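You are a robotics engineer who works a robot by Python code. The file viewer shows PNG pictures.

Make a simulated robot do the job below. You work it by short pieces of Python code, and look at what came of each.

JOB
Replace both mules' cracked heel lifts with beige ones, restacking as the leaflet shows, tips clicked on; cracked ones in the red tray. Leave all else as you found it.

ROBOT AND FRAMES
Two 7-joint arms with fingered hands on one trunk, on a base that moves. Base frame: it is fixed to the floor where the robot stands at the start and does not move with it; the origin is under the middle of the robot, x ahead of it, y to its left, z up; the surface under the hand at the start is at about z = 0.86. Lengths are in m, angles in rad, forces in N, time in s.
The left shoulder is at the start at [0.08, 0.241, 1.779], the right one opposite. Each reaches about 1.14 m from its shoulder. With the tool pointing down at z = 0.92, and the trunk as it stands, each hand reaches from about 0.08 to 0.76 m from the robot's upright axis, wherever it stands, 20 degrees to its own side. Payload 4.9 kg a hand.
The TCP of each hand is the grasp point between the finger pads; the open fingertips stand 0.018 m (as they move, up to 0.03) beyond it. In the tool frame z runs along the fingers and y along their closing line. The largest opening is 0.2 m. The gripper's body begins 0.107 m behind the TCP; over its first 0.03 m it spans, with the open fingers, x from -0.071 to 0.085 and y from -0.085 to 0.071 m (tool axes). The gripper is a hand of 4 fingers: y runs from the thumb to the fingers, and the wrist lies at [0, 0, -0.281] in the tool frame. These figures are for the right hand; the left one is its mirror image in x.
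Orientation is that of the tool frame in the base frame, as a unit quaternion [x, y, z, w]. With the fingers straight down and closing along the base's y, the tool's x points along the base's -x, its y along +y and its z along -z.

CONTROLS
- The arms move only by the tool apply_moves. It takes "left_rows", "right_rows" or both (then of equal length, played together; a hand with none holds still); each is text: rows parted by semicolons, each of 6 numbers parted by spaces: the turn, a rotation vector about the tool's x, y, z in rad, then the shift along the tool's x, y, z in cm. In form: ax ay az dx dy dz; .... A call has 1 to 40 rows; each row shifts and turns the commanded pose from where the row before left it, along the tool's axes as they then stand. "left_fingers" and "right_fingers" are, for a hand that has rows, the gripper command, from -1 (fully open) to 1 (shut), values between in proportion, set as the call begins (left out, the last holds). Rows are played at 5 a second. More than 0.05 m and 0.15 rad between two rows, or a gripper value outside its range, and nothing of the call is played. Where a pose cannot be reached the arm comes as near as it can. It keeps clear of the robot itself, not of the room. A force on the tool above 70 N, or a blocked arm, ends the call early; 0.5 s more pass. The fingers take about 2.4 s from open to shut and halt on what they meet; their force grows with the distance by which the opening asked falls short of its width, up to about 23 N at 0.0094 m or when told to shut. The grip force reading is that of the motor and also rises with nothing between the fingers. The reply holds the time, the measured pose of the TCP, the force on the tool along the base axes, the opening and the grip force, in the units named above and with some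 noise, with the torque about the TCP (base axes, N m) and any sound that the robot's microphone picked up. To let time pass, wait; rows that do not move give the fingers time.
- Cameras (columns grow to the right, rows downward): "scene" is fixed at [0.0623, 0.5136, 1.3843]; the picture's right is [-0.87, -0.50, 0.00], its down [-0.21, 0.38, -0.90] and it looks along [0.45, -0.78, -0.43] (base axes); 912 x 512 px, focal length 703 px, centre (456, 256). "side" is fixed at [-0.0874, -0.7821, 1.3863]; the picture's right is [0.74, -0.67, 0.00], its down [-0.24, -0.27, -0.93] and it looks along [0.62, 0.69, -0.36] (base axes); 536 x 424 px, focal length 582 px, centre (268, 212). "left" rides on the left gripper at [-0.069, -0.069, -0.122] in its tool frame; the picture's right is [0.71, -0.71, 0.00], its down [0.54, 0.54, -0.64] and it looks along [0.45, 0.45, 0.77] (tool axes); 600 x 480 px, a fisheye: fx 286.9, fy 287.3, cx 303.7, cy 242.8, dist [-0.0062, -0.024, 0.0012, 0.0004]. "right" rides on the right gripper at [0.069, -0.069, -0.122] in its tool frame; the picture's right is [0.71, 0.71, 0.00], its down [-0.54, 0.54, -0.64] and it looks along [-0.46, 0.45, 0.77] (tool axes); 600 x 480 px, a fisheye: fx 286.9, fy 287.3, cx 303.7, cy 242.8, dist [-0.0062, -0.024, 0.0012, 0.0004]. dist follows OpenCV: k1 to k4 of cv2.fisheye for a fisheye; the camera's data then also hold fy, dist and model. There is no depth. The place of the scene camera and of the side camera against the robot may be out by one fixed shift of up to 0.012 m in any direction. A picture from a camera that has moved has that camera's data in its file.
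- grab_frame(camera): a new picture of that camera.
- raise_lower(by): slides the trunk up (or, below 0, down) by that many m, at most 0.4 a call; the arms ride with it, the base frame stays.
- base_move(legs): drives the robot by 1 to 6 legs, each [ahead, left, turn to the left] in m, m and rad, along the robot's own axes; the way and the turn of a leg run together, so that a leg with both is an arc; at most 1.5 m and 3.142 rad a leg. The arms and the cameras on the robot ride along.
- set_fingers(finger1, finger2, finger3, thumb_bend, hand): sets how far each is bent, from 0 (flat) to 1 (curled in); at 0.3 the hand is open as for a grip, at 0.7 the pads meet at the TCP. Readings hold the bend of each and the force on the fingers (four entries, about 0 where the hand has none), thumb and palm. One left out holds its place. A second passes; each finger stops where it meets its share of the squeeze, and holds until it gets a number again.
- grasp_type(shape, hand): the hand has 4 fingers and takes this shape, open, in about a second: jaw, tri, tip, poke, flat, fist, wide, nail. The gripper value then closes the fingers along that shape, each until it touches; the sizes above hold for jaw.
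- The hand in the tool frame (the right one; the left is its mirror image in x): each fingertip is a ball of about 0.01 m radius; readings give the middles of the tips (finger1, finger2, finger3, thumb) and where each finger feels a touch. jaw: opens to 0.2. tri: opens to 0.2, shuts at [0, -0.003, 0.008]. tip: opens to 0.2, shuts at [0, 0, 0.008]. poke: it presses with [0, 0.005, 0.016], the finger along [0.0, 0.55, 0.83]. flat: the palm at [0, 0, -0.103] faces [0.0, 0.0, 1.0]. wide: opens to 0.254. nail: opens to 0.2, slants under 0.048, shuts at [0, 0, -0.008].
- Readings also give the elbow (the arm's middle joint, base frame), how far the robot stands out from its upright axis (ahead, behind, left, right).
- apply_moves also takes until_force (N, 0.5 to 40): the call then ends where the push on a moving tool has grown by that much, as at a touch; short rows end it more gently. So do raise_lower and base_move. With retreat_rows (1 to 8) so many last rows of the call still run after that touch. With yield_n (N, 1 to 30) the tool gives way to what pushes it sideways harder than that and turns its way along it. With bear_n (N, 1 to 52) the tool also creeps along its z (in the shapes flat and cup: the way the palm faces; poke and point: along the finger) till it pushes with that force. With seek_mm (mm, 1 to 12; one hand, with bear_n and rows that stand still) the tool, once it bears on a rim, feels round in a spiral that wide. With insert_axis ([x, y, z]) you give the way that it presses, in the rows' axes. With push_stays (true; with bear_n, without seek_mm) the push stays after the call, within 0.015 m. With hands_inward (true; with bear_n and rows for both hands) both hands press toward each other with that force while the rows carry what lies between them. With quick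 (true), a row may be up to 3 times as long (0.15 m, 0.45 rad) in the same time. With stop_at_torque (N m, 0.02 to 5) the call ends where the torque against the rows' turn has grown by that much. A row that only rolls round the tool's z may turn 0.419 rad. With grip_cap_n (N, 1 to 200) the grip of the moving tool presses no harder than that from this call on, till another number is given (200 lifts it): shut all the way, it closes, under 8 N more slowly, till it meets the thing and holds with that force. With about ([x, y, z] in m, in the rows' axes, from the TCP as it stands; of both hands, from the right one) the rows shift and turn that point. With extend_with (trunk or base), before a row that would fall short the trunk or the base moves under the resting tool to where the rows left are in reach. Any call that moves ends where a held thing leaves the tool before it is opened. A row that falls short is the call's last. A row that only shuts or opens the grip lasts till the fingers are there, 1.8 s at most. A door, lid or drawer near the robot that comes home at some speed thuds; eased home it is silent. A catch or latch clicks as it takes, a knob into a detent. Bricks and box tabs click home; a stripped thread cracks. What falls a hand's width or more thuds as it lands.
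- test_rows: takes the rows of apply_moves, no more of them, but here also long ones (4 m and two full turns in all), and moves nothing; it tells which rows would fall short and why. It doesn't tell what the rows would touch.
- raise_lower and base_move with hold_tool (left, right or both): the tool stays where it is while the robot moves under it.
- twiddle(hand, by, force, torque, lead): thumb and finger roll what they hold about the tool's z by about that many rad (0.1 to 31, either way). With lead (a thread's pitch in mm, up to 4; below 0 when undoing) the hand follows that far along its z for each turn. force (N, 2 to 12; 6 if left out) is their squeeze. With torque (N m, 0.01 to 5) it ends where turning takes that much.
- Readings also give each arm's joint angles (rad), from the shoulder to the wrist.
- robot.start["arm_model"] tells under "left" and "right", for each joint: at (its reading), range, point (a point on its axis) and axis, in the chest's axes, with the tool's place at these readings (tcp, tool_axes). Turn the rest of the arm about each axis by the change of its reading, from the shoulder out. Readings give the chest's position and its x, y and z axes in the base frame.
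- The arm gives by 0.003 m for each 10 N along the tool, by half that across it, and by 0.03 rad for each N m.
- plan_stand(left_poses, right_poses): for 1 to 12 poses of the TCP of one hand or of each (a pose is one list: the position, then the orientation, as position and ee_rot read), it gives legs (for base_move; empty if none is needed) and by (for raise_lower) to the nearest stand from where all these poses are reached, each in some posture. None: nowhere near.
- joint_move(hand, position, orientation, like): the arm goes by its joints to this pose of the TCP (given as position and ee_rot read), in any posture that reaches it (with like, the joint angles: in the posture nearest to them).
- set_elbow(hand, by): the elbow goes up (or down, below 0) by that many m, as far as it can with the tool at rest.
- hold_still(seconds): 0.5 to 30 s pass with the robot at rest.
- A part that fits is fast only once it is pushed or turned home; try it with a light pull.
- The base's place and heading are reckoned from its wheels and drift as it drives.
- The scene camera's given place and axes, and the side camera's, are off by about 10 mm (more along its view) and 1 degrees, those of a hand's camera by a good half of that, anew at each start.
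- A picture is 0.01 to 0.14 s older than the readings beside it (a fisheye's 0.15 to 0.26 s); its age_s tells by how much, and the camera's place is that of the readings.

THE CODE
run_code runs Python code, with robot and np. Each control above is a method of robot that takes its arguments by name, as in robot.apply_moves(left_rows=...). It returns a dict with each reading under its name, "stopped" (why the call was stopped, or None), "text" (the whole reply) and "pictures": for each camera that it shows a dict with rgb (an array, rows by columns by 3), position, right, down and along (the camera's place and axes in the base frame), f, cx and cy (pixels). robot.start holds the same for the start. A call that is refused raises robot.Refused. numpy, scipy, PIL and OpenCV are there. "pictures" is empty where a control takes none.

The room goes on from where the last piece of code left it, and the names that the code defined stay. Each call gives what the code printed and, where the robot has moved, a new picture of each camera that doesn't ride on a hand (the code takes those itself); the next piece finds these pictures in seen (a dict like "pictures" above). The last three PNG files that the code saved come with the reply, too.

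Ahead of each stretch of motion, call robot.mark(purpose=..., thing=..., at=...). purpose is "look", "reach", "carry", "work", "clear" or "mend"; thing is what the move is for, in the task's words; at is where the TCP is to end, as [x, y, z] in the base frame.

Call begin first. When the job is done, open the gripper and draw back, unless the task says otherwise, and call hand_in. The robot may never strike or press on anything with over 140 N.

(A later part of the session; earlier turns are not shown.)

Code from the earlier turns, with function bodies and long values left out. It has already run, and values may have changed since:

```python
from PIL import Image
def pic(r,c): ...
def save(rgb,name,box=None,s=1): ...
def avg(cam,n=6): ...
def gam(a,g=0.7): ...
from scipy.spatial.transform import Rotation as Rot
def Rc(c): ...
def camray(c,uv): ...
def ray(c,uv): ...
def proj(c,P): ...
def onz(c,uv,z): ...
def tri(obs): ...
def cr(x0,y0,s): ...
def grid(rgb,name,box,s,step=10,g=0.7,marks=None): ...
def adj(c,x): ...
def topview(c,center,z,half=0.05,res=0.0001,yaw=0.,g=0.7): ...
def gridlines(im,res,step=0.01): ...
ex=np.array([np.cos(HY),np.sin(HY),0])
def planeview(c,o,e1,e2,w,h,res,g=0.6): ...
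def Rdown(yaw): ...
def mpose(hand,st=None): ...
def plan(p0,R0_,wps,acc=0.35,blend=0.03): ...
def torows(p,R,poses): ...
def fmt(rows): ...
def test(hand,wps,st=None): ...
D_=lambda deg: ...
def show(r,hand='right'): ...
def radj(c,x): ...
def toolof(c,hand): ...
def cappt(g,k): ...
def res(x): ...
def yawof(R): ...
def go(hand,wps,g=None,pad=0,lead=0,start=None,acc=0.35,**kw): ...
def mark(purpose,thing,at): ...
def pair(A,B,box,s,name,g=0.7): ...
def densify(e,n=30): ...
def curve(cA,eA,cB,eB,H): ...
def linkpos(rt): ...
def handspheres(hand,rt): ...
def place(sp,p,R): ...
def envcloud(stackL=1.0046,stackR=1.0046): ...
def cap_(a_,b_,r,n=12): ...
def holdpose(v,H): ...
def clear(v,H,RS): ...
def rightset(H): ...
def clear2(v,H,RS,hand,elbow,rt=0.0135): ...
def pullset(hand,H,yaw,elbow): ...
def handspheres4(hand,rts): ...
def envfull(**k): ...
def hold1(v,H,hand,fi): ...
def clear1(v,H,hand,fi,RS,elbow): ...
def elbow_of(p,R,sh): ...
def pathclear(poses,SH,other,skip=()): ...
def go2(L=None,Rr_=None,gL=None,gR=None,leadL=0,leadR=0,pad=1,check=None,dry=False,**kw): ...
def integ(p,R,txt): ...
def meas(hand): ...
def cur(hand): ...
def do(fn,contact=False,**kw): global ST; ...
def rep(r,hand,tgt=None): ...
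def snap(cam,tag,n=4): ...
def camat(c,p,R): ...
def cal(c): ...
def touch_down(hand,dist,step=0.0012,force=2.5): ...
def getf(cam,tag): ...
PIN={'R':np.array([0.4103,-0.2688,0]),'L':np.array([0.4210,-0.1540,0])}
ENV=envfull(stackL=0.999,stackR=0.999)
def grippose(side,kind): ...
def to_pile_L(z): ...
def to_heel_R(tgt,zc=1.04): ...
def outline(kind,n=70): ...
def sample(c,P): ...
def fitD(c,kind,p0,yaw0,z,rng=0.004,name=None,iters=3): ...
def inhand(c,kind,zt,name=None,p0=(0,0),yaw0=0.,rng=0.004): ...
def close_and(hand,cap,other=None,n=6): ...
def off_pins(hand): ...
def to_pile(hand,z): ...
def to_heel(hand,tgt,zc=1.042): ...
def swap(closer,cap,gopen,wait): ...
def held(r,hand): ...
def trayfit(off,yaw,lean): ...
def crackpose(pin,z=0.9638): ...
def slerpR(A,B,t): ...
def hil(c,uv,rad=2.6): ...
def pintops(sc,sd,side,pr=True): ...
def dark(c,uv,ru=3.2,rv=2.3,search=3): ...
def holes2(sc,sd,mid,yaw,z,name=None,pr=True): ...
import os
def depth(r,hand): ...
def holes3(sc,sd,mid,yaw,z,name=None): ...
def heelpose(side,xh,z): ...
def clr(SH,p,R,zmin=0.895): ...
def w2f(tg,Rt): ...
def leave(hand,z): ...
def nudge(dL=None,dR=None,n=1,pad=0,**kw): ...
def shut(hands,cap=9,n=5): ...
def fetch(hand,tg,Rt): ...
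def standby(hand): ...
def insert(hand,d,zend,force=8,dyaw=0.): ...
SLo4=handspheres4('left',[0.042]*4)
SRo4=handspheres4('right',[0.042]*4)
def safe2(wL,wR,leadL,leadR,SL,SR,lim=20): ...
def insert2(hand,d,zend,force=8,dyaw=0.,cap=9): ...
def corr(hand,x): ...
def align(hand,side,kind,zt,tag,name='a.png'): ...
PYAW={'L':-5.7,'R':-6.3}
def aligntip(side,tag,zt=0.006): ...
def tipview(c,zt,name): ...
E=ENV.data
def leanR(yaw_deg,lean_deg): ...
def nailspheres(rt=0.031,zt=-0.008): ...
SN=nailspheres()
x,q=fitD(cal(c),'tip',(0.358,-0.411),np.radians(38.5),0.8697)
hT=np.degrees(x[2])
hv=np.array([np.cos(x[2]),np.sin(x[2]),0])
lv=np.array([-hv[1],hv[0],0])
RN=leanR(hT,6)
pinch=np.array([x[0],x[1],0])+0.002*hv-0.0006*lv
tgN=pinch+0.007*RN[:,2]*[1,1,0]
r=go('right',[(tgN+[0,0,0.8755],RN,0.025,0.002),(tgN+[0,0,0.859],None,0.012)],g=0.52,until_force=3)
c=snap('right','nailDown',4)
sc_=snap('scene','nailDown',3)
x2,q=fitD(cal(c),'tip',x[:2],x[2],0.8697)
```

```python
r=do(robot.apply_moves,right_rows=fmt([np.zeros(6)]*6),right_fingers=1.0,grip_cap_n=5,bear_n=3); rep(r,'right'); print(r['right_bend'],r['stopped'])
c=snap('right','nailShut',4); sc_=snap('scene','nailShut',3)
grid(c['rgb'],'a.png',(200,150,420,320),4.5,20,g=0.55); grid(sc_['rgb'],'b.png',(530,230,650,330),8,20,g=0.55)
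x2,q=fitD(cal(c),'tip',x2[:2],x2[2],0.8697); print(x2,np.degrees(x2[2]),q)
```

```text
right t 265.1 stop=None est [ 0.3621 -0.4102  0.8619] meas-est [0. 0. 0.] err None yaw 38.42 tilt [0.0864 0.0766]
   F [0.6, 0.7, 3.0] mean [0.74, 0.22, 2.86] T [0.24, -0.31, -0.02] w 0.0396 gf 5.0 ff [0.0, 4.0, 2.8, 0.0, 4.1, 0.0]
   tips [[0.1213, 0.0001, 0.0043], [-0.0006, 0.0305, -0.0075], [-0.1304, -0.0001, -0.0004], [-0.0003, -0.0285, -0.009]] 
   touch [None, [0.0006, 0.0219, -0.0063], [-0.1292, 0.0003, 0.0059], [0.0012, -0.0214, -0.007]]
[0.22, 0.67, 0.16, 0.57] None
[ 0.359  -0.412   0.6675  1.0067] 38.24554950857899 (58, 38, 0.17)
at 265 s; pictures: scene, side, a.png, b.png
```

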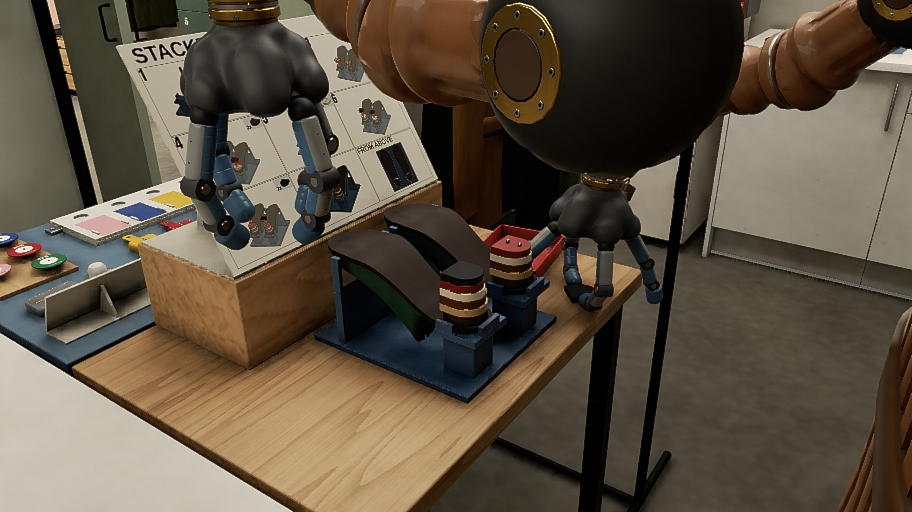

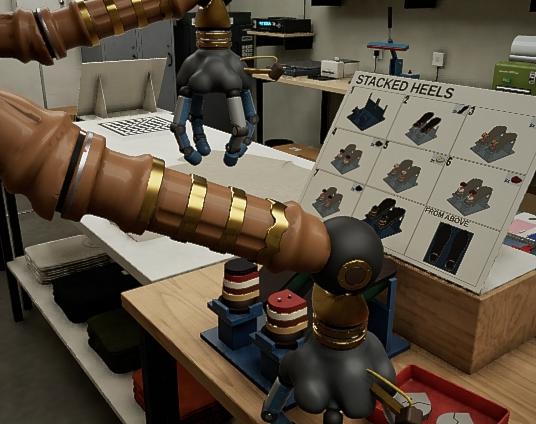

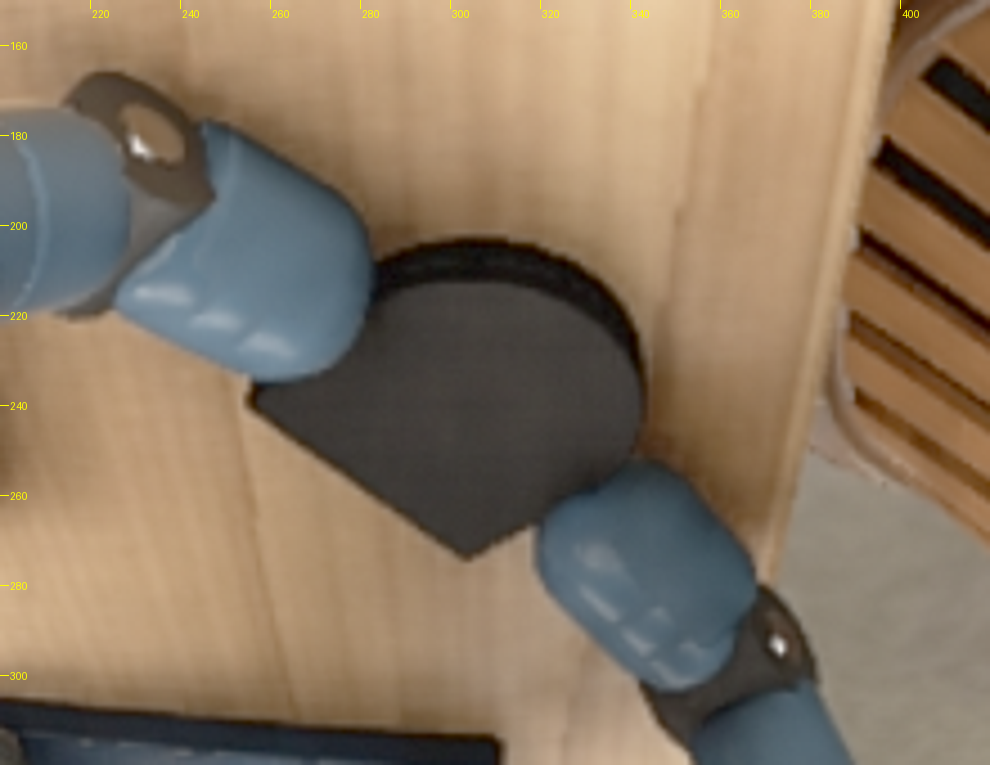

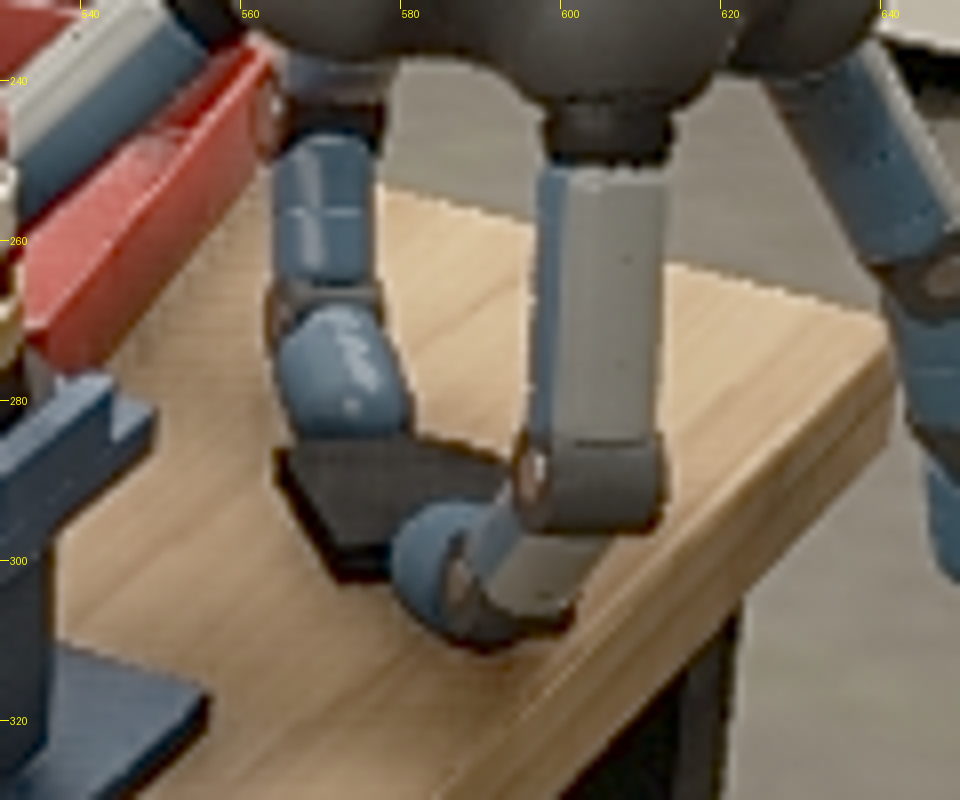

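```python
pl,Rl=cur('right')
mark('carry','second heel tip',pl+[0,0,0.012])
r=go('right',[(pl+[0,0,0.012],None,0.035)],pad=2); print(r['right_bend'],r['stopped'])
c1=snap('right','nailUp',3); sc_=snap('scene','nailUp',2)
pair(c,c1,(220,170,390,310),4.5,'a.png',g=0.55); grid(sc_['rgb'],'b.png',(500,210,690,330),5,20,g=0.55)
```

```text
right t 266.3 stop=None est [ 0.3619 -0.4105  0.8733] meas-est [-0.1 -0.2 -0.6] err [-0.1 -0.2 -0.6] yaw 38.48 tilt [0.0785 0.0675]
   F [0.1, -0.4, -1.0] mean [0.19, -0.27, 0.2] T [0.02, -0.01, 0.0] w 0.0394 gf 4.7 ff [0.0, 3.8, 0.1, 0.1, 3.7, 0.0]
   tips [[0.1213, 0.0001, 0.0043], [-0.0006, 0.0305, -0.0075], [-0.1227, -0.0007, 0.0032], [-0.0003, -0.0285, -0.009]] 
   touch [None, [0.0018, 0.0216, -0.0069], None, [0.0003, -0.0215, -0.0076]]
[0.23, 0.67, 0.21, 0.57] None
at 266 s; pictures: scene, side, a.png, b.png
```

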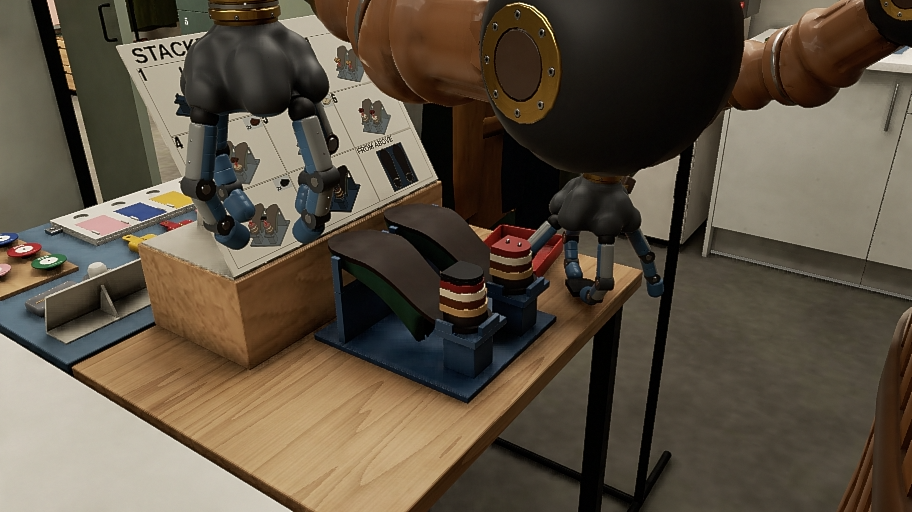

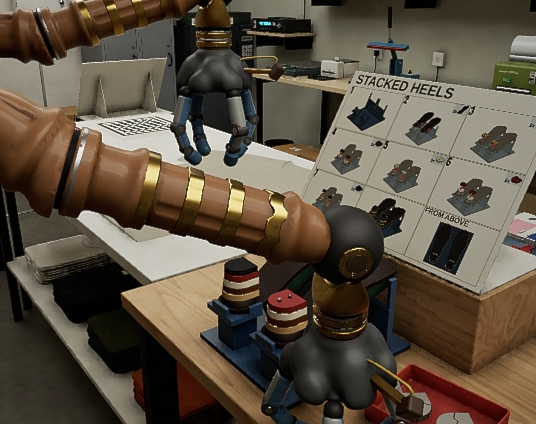

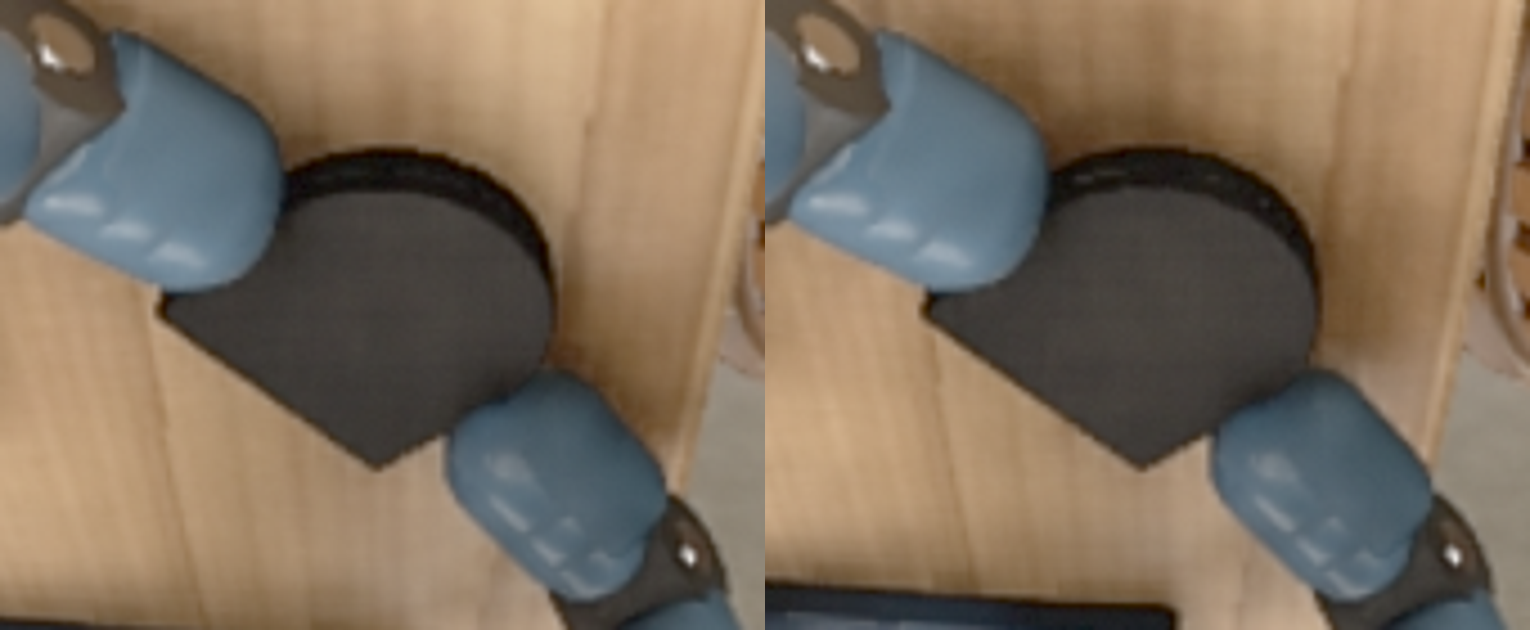

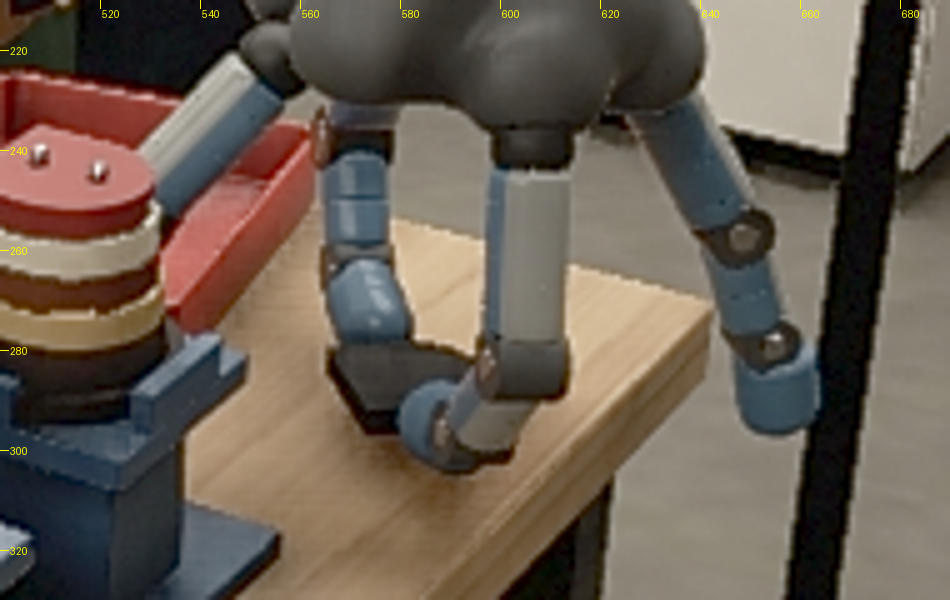

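```python
pl,Rl=cur('right')
r=go('right',[(pl+[0.001,-0.002,0.016],None,0.03)],pad=2,grip_cap_n=16); print(r['right_bend'],r['stopped'])
c2=snap('right','nailUp2',2)
ok=(not r['stopped']) and r['right_finger forces'][1]>6 and r['right_finger forces'][4]>6
if ok:
    r=do(robot.set_fingers,hand='right',finger3=0.53); rep(r,'right'); print(r['right_bend'],r['stopped'])
c3=snap('right','nailUp3',3); sc_=snap('scene','nailUp3',2)
pair(c2,c3,(220,170,390,310),4.5,'a.png',g=0.55); grid(sc_['rgb'],'b.png',(500,200,690,320),5,20,g=0.55)
```

```text
right t 267.8 stop=None est [ 0.3629 -0.4127  0.8889] meas-est [ 0.1 -0.4 -0.8] err [ 0.  -0.2 -0.4] yaw 38.51 tilt [0.0787 0.0674]
   F [0.3, -0.1, -0.1] mean [-0.24, 0.19, -0.31] T [-0.02, 0.02, -0.01] w 0.0383 gf 16.2 ff [0.0, 12.1, 0.0, 0.1, 12.5, 0.0]
   tips [[0.1155, -0.0006, 0.0057], [0.0003, 0.0293, -0.0087], [-0.1163, -0.0003, 0.0066], [-0.0001, -0.027, -0.0085]] 
   touch [None, [0.0015, 0.0215, -0.0056], None, [0.0013, -0.0213, -0.0063]]
[0.26, 0.68, 0.26, 0.58] None
right t 268.7 stop=None est [ 0.3629 -0.4127  0.8889] meas-est [ 0.  -0.3 -0.8] err None yaw 38.51 tilt [0.0787 0.0674]
   F [-0.3, 0.2, -0.6] mean [0.52, 0.06, -0.18] T [-0.01, 0.01, 0.01] w 0.1044 gf 12.5 ff [0.0, 12.2, 0.1, 0.1, 12.6, 0.0]
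   tips [[0.1155, -0.0006, 0.0057], [0.0003, 0.0293, -0.0087], [-0.0931, 0.0001, 0.0134], [-0.0001, -0.027, -0.0085]] 
   touch [None, [0.0014, 0.0216, -0.0064], None, [0.0004, -0.0215, -0.0061]]
[0.26, 0.68, 0.36, 0.58] None
at 269 s; pictures: scene, side, a.png, b.png
```

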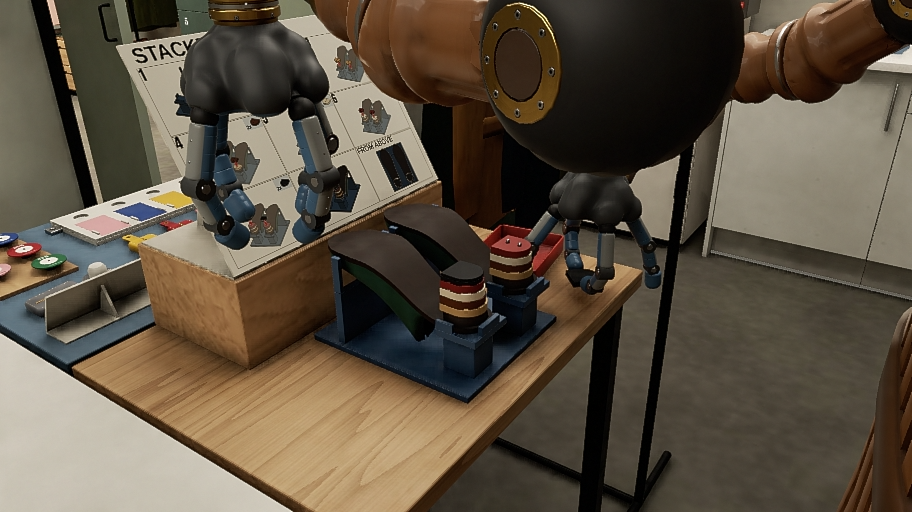

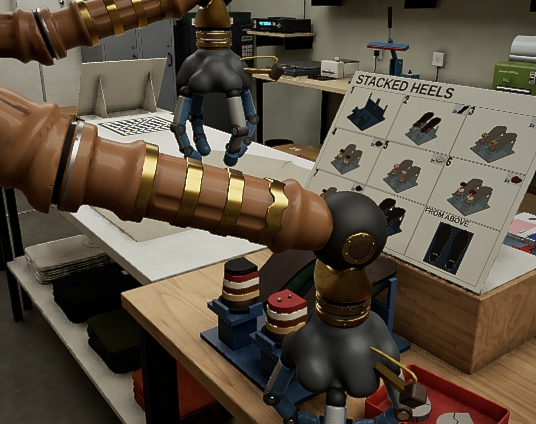

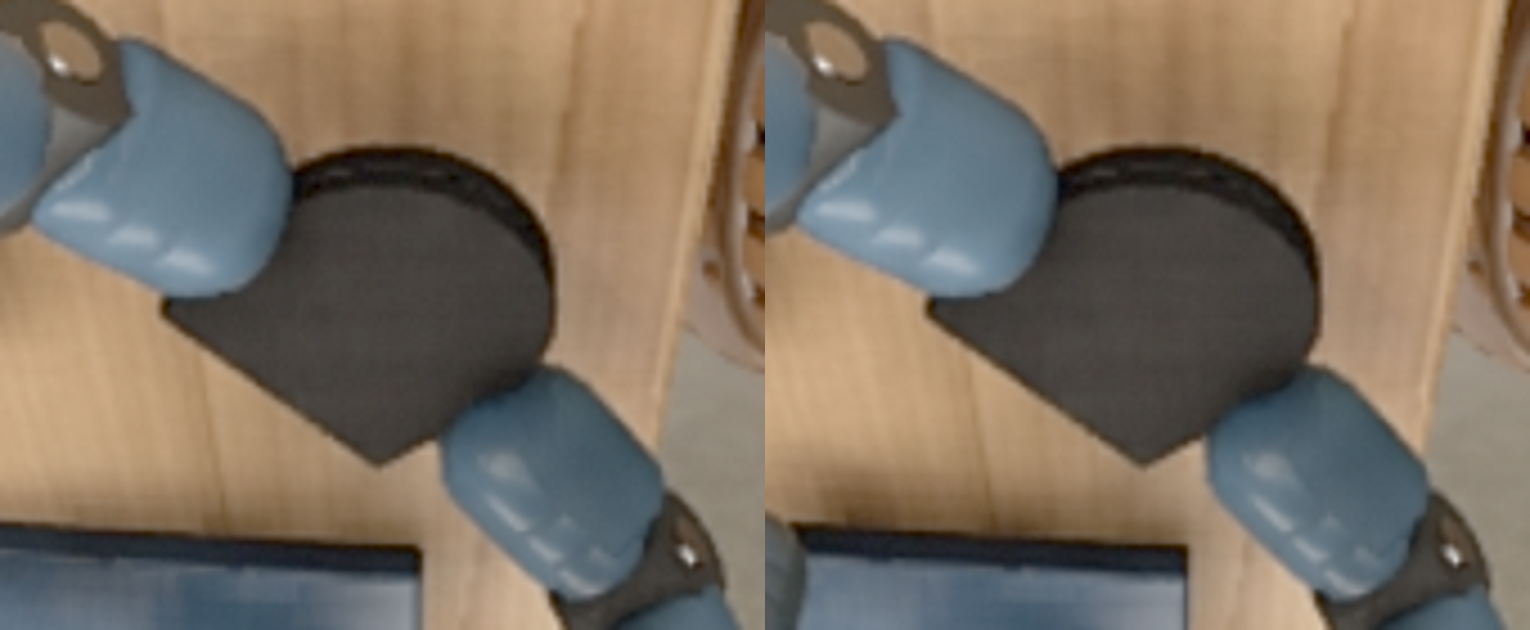

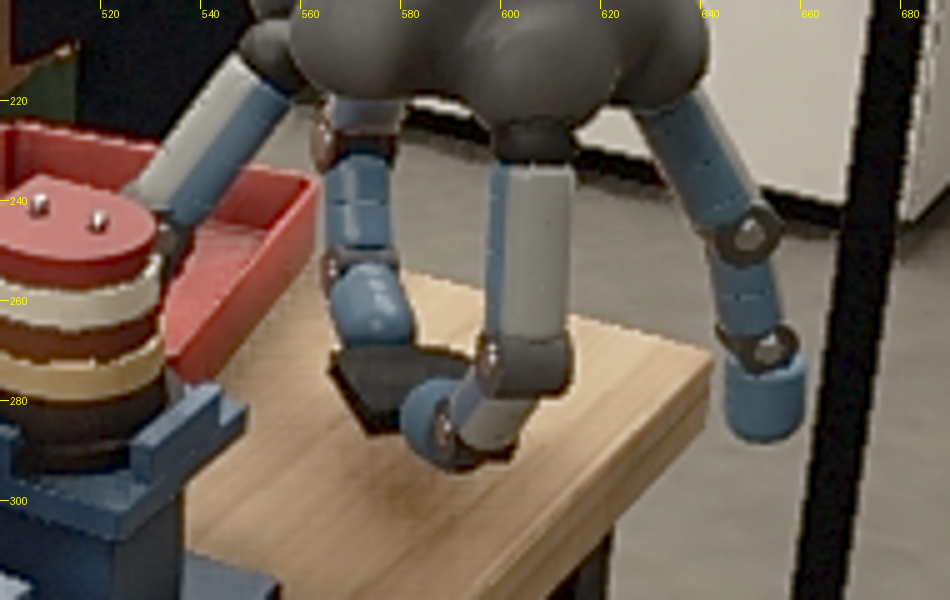

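```python
def tipworld(c,ztop):
    pe,Re=c['est']['right']; yw=yawof(Re); h=np.array([np.cos(yw),np.sin(yw),0]); l=np.array([-h[1],h[0],0])
    x,q=fitD(cal(c),'tip',(pe-0.0028*h)[:2],yw,pe[2]+ztop)
    d=np.array([x[0],x[1],0])-pe*[1,1,0]; xr=np.array([d@h,d@l,x[2]-yw,x[3]])
    print('  %s: ahead %.2f left %.2f yaw %.2f scale %.3f'%(c['tag'],1000*xr[0],1000*xr[1],np.degrees(xr[2]),xr[3]),q); return xr
for cc in (c,c1,c2,c3): xN=tipworld(cc,0.008)
yN=corr('right',xN); print(yN)
yawH=PYAW['R']-np.degrees(yN[2]); RH=leanR(yawH,6); h=np.array([np.cos(np.radians(yawH)),np.sin(np.radians(yawH)),0]); l=np.array([-h[1],h[0],0])
tg=PIN['R']-yN[0]*h-yN[1]*l+[0,0,1.0045]; print(tg,yawH)
def pinchspheres(r3):
    out=[]
    for sx,J in ((1,((0.1155,0.006),(0.111,-0.02),(0.097,-0.06),(0.054,-0.111))),(-1,((r3,0.014),(r3+0.012,-0.009),(0.5*r3+0.05,-0.052),(0.054,-0.111)))):
        J=[np.array(v) for v in J]
        for i,n in ((0,2),(1,4),(2,6)):
            for t in np.arange(n)/n: q=J[i]+t*(J[i+1]-J[i]); out.append([sx*q[0],0,q[1],0.0115+0.001*i,1])
    return np.r_[np.array(out),nailspheres(0.028)[24:]]
p,R=cur('right')
wR=[(p+[0.001,-0.001,0.03],None,0.08,0.01),(np.array([0.372,-0.388,1.035]),slerpR(R,RH,0.45),0.2,0.045),(tg+[-0.003,-0.012,0.034],RH,0.18,0.016),(tg,None,0.06)]
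for r3 in (0.093,0.05): go2(None,wR,check=(SLo4,pinchspheres(r3)),dry=True)
for r3 in (0.093,0.07,0.05):
    s_=place(pinchspheres(r3),tg+[0,0,-0.009],RH)[12:24]; d,i=ENV.query(s_[:,:3]); print(r3,'front finger when seated',np.round((d-s_[:,3]).min(),4))
```

```text
nailShut: ahead -3.61 left 0.37 yaw -0.35 scale 1.004 (58, 35, 0.17)
  nailUp: ahead -3.68 left 0.43 yaw 0.00 scale 1.005 (57, 38, 0.18)
  nailUp2: ahead -4.14 left 0.51 yaw -0.03 scale 0.999 (54, 43, 0.11)
  nailUp3: ahead -4.14 left 0.35 yaw 0.20 scale 1.000 (53, 44, 0.1)
[-0.0029  0.0002  0.0035  1.    ]
[ 0.4137 -0.2686  1.0045] -6.499754325663896
rows 15 hand-hand [361, 361, 354, 342, 327, 313, 293, 257, 221, 200, 194, 193, 193, 193, 193]
env [(140, 12), (140, 26), (140, 31), (140, 36), (140, 46), (140, 54), (140, 52), (140, 41), (140, 34), (140, 30), (140, 24), (140, 16), (140, 7), (140, 2), (140, 2)]
every row is in reach
rows 15 hand-hand [361, 361, 360, 355, 341, 324, 293, 257, 221, 200, 194, 193, 193, 193, 193]
env [(140, 9), (140, 12), (140, 22), (140, 44), (140, 63), (140, 62), (140, 52), (140, 35), (140, 27), (140, 29), (140, 26), (140, 21), (140, 10), (140, 4), (140, 4)]
every row is in reach
0.093 front finger when seated -0.0046
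0.07 front finger when seated 0.0063
0.05 front finger when seated 0.0159
at 269 s; pictures: scene, side
```

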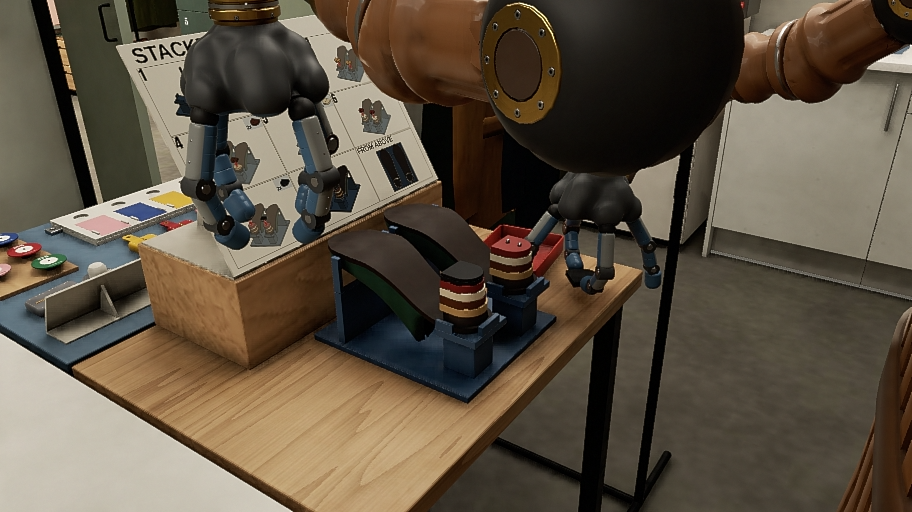

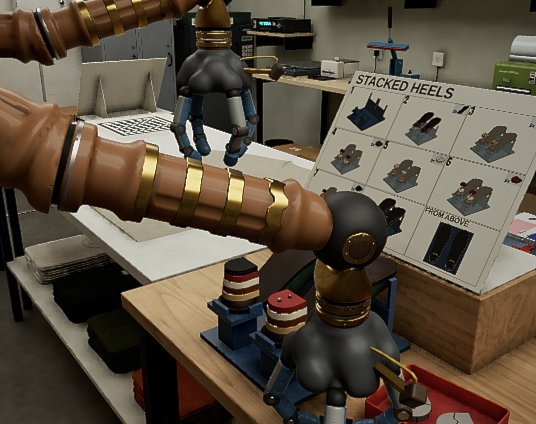

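```python
mark('carry','second heel tip',tg)
r=go('right',wR,pad=2); print(r['right_bend'],r['stopped'],r.get('heard'))
a=snap('right','insTipR',4); sc_=snap('scene','insTipR',5); sd=snap('side','insTipR',5); pe,Re=cur('right')
xN=tipworld(a,0.008); yN=corr('right',xN); yw=yawof(Re); h=np.array([np.cos(yw),np.sin(yw),0]); l=np.array([-h[1],h[0],0])
m0=pe+yN[0]*h+yN[1]*l; print('PIN-tip by hand cam',np.round(1000*(PIN['R']-m0)[:2],2),'yaw',np.degrees(yw+yN[2]))
def overlay(side,zt_,a,sc_,sd):
    ims=[]; yw=np.radians(PYAW[side]); M=np.array([[np.cos(yw),-np.sin(yw)],[np.sin(yw),np.cos(yw)]])
    for c in (sc_,sd):
        uv=proj(cal(c),PIN[side]+[0,0,1.005]).astype(int); P_,N_=outline('tip')
        W=np.c_[PIN[side][:2]+P_@M.T,np.full(len(P_),zt_)]
        grid(c['rgb'],'tmp.png',(uv[0]-36,uv[1]-30,uv[0]+36,uv[1]+42),10,10,g=0.55,marks=proj(cal(c),W[::2])); ims.append(np.array(Image.open('tmp.png')))
    os.remove('tmp.png'); Image.fromarray(np.hstack(ims)).save('a.png')
    P_,N_=outline('red'); W=np.c_[PIN[side][:2]+P_@M.T,np.full(len(P_),0.995)]
    grid(a['rgb'],'b.png',(225,140,385,300),6,20,g=0.55,marks=proj(cal(a),W[::2]))
overlay('R',pe[2]+0.0072,a,sc_,sd)
```

```text
right t 272.0 stop=None est [ 0.4137 -0.2685  1.0046] meas-est [-0.   0.1  0.1] err [-0.   0.1  0.1] yaw -6.41 tilt [ 0.1046 -0.0093]
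   F [0.5, 0.2, 0.9] mean [0.01, 0.03, -0.31] T [0.01, 0.0, -0.02] w 0.1044 gf 12.2 ff [0.0, 11.7, 0.1, 0.1, 12.3, 0.0]
   tips [[0.1155, -0.0006, 0.0057], [0.0003, 0.0293, -0.0087], [-0.0893, -0.0001, 0.0141], [-0.0001, -0.027, -0.0085]] 
   touch [None, [0.0012, 0.0223, -0.005], None, [0.0008, -0.0209, -0.0053]]
[0.26, 0.68, 0.38, 0.58] None None
  insTipR: ahead -4.37 left 0.27 yaw -0.03 scale 1.001 (42, 34, 0.14)
PIN-tip by hand cam [ 0.32 -0.  ] yaw -6.441920025537114
at 272 s; pictures: scene, side, a.png, b.png
```

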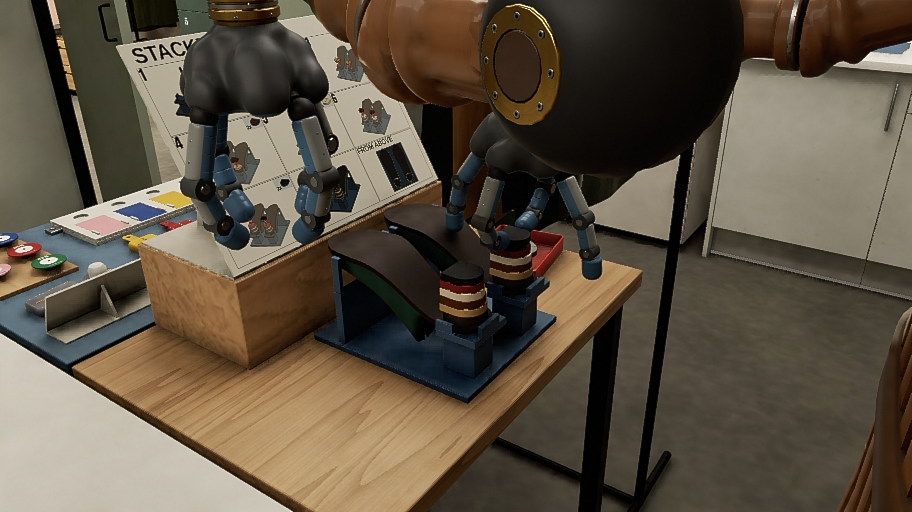

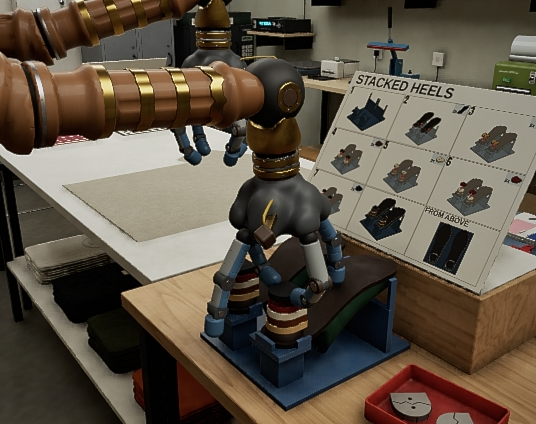

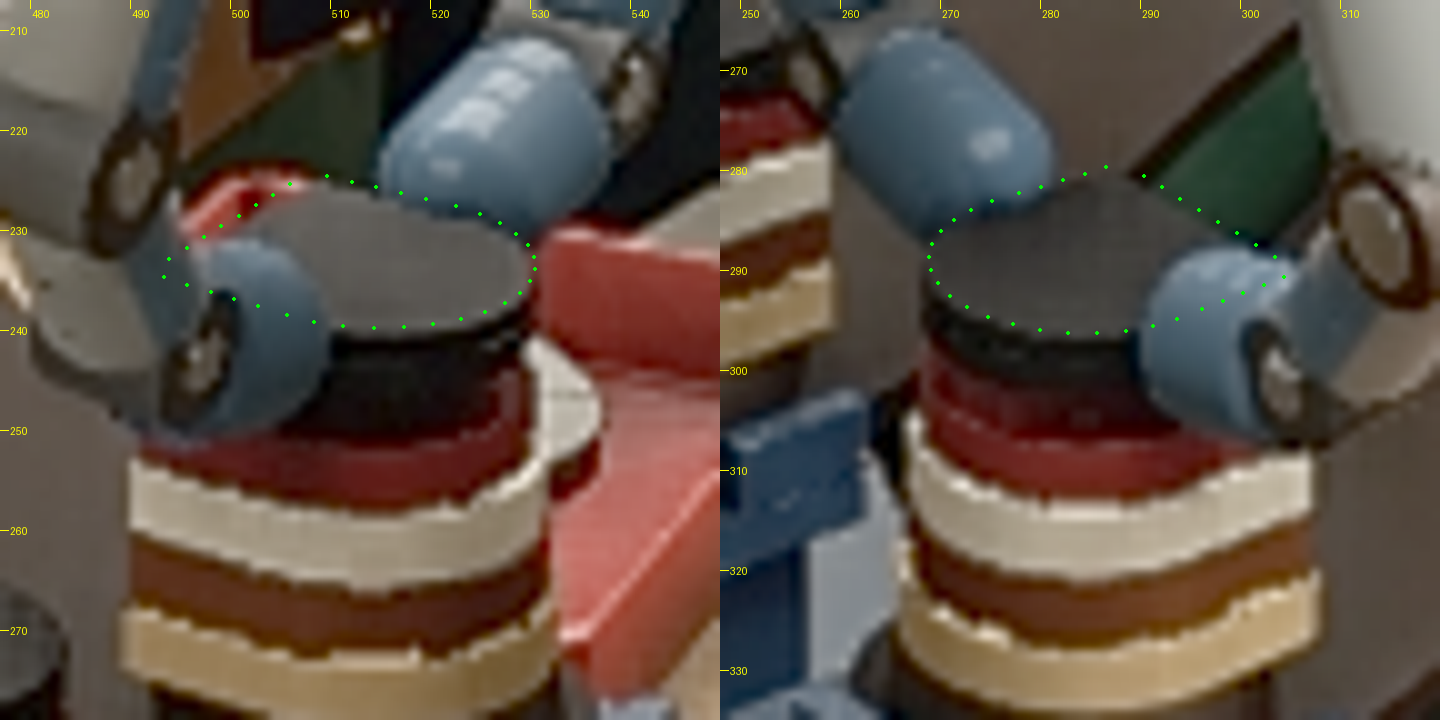

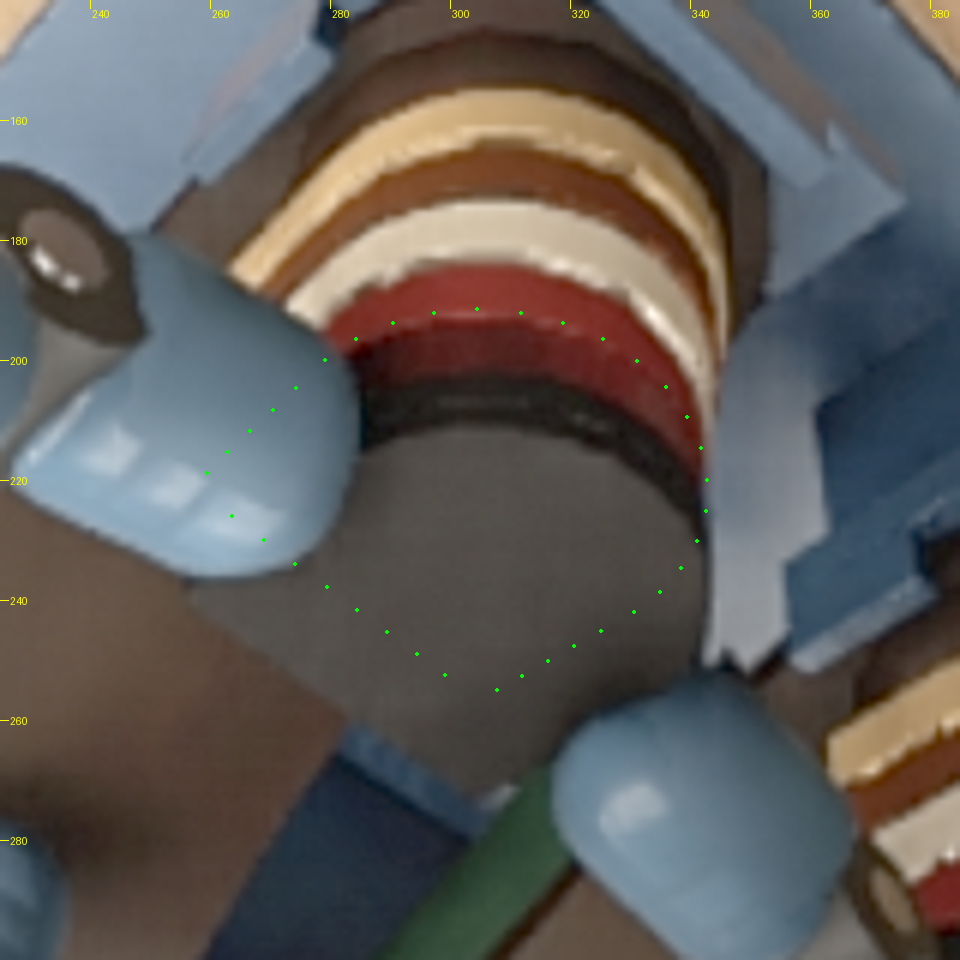

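```python
r=do(robot.set_fingers,hand='right',finger3=0.53); print(r['right_bend'],r['right_fingertips'],r['right_finger forces'],r['stopped'])
r3=-r['right_fingertips'][2][0]
if r3<0.073 and r['right_finger forces'][1]>6 and not r['stopped']:
    pe,Re=cur('right')
    mark('carry','second heel tip',[pe[0],pe[1],0.998])
    r=go('right',[(np.array([pe[0]+0.0002,pe[1],0.996]),None,0.008)],until_force=5); print(r['stopped'],r.get('heard'))
a=snap('right','onTipR',3); sc_=snap('scene','onTipR',4); sd=snap('side','onTipR',4); pe,Re=cur('right')
xN=tipworld(a,0.008); overlay('R',pe[2]+0.0068,a,sc_,sd)
```

```text
[0.26, 0.7, 0.46, 0.56] [[0.1155, -0.0006, 0.0057], [0.0, 0.0257, -0.0093], [-0.0669, 0.0002, 0.0153], [-0.0002, -0.0247, -0.0094]] [0.0, 10.5, 0.1, 0.0, 12.7, 0.1] None
right t 274.6 stop=stopped in row 4 (right hand): the force on the tool changed by as much as was asked; the commanded pose now lies on the row's line, as far along as the tool got est [ 0.4137 -0.2683  1.0036] meas-est [-0.4  0.4  0. ] err [-0.2  0.2  7.6] yaw -6.49 tilt [ 0.1039 -0.0115]
   F [2.3, 0.3, 0.5] mean None T [-0.03, 0.0, 0.03] w 0.1044 gf 10.9 ff [0.0, 10.1, 0.0, 0.1, 11.7, 0.1]
   tips [[0.1155, -0.0006, 0.0057], [0.0, 0.0257, -0.0093], [-0.0652, 0.0004, 0.0144], [-0.0002, -0.0247, -0.0094]] 
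   touch [None, [0.003, 0.0186, -0.002], None, [0.0013, -0.0246, 0.0005]]
stopped in row 4 (right hand): the force on the tool changed by as much as was asked; the commanded pose now lies on the row's line, as far along as the tool got None
  onTipR: ahead -6.56 left -2.22 yaw -4.41 scale 0.975 (32, 17, 0.19)
at 275 s; pictures: scene, side, a.png, b.png
```

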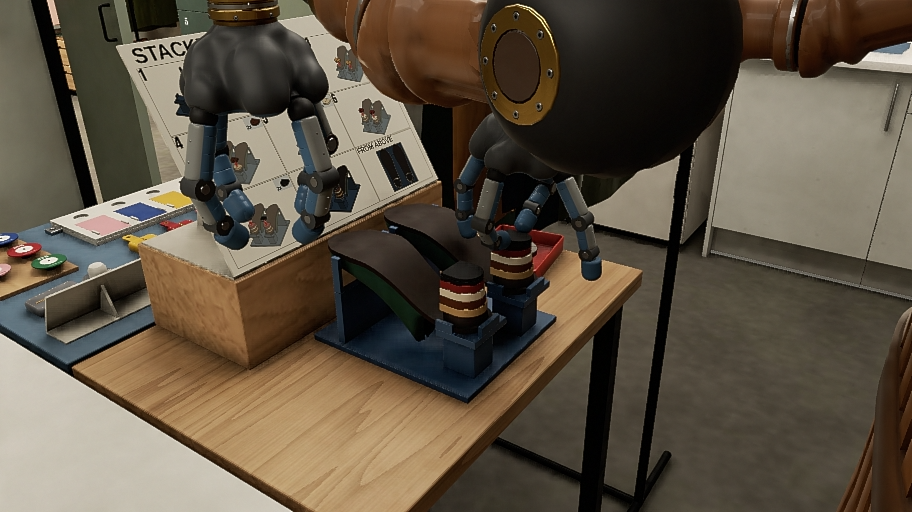

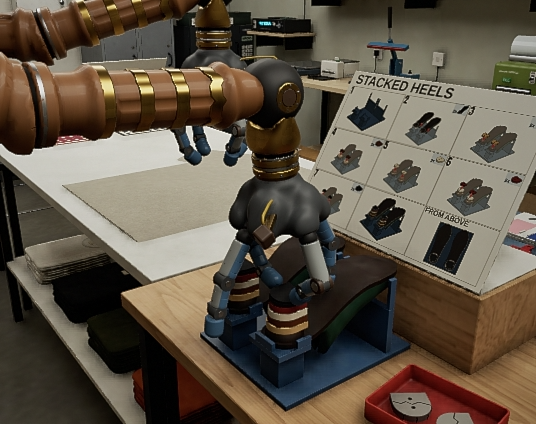

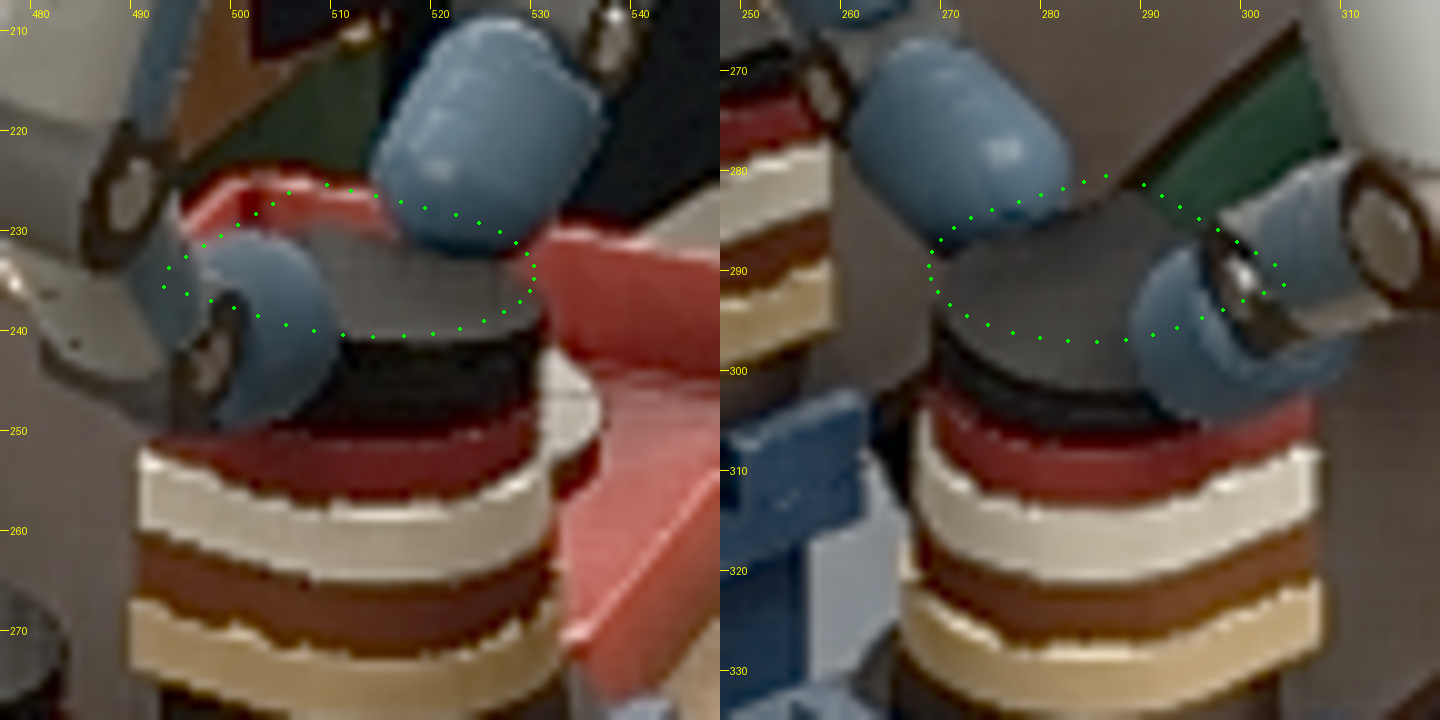

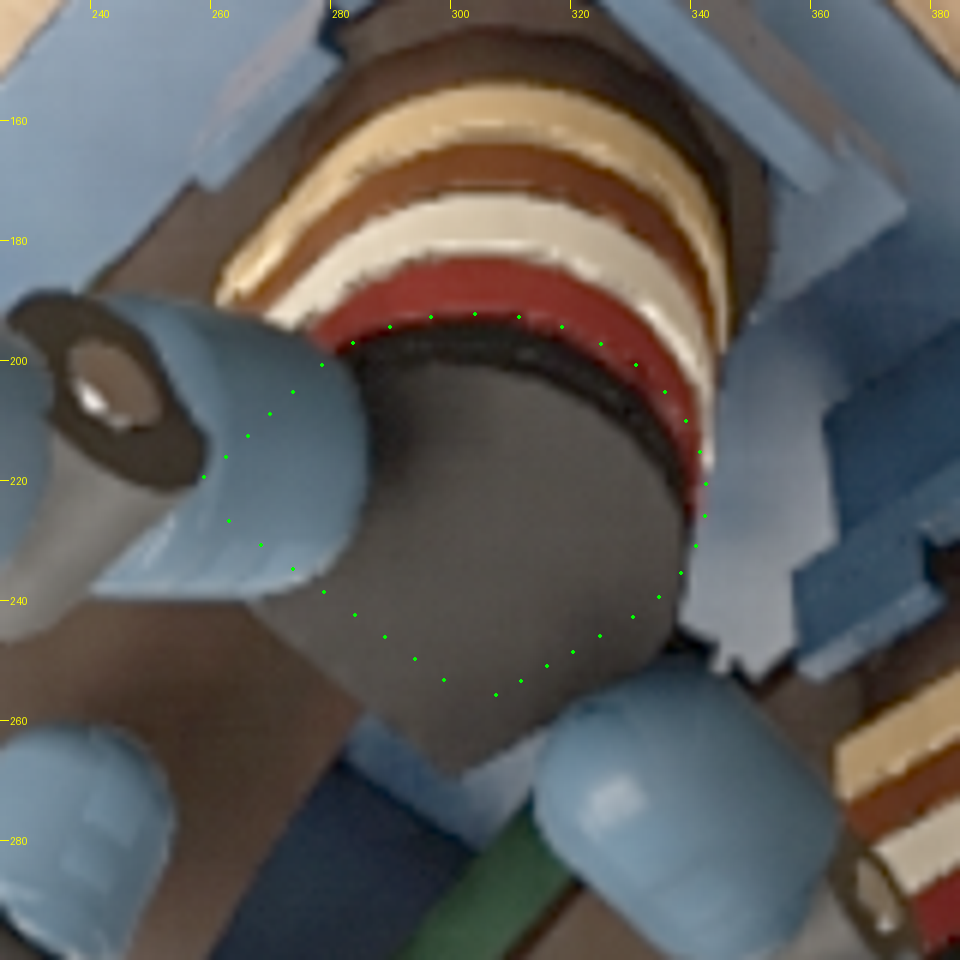

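```python
pe,Re=cur('right'); yw=yawof(Re); h=np.array([np.cos(yw),np.sin(yw),0])
piv=pe+Re@np.array([0,-0.0225,0.009]); poses=[]
for t in (0.12,0.32,0.55,0.78,0.93,1.0):
    Q=Rot.from_rotvec(-np.radians(7.5)*t*h).as_matrix(); poses.append((piv+Q@(pe-piv)+[0,0,-0.0012*t],Q@Re))
print(poses[-1][0]-pe)
s_=place(pinchspheres(0.065),*poses[-1]); d,i=ENV.query(s_[:,:3]); d-=s_[:,3]; print(np.round(1000*d[:24]).astype(int))
Lt=PIN['L']+[0,0,0.995]; print('to left heel',(np.linalg.norm(s_[:,:3]-Lt,axis=1)-s_[:,3]-0.027).min())
mark('mend','second heel tip',poses[-1][0])
r=do(robot.apply_moves,contact=True,right_rows=fmt(torows(pe,Re,poses)+[np.zeros(6)]*2),until_force=18); rep(r,'right'); print(r['stopped'],r.get('heard'))
a=snap('right','rollTipR',3); sc_=snap('scene','rollTipR',4); sd=snap('side','rollTipR',4)
overlay('R',1.0045,a,sc_,sd)
```

```text
[ 0.0001  0.001  -0.0042]
[69 74 73 72 73 75 77 78 80 84 88 93 12 19 25 34 42 51 59 70 79 84 91 98]
to left heel 0.01574664224604373
right t 276.4 stop=None est [ 0.4138 -0.2673  0.9994] meas-est [ 0. -0.  2.] err None yaw -6.49 tilt [ 0.0893 -0.1405]
   F [1.3, 1.8, 4.6] mean [1.41, 0.63, 4.16] T [-0.06, 0.0, -0.01] w 0.1044 gf 13.2 ff [0.1, 11.6, 0.0, 0.0, 13.9, 0.1]
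   tips [[0.1155, -0.0006, 0.0057], [0.0, 0.0257, -0.0093], [-0.0615, -0.0002, 0.0134], [0.0005, -0.0258, -0.0093]] 
   touch [None, [0.0029, 0.0184, -0.0025], None, [0.0012, -0.0239, 0.0015]]
   * heard snap
None snap
at 276 s; pictures: scene, side, a.png, b.png
```

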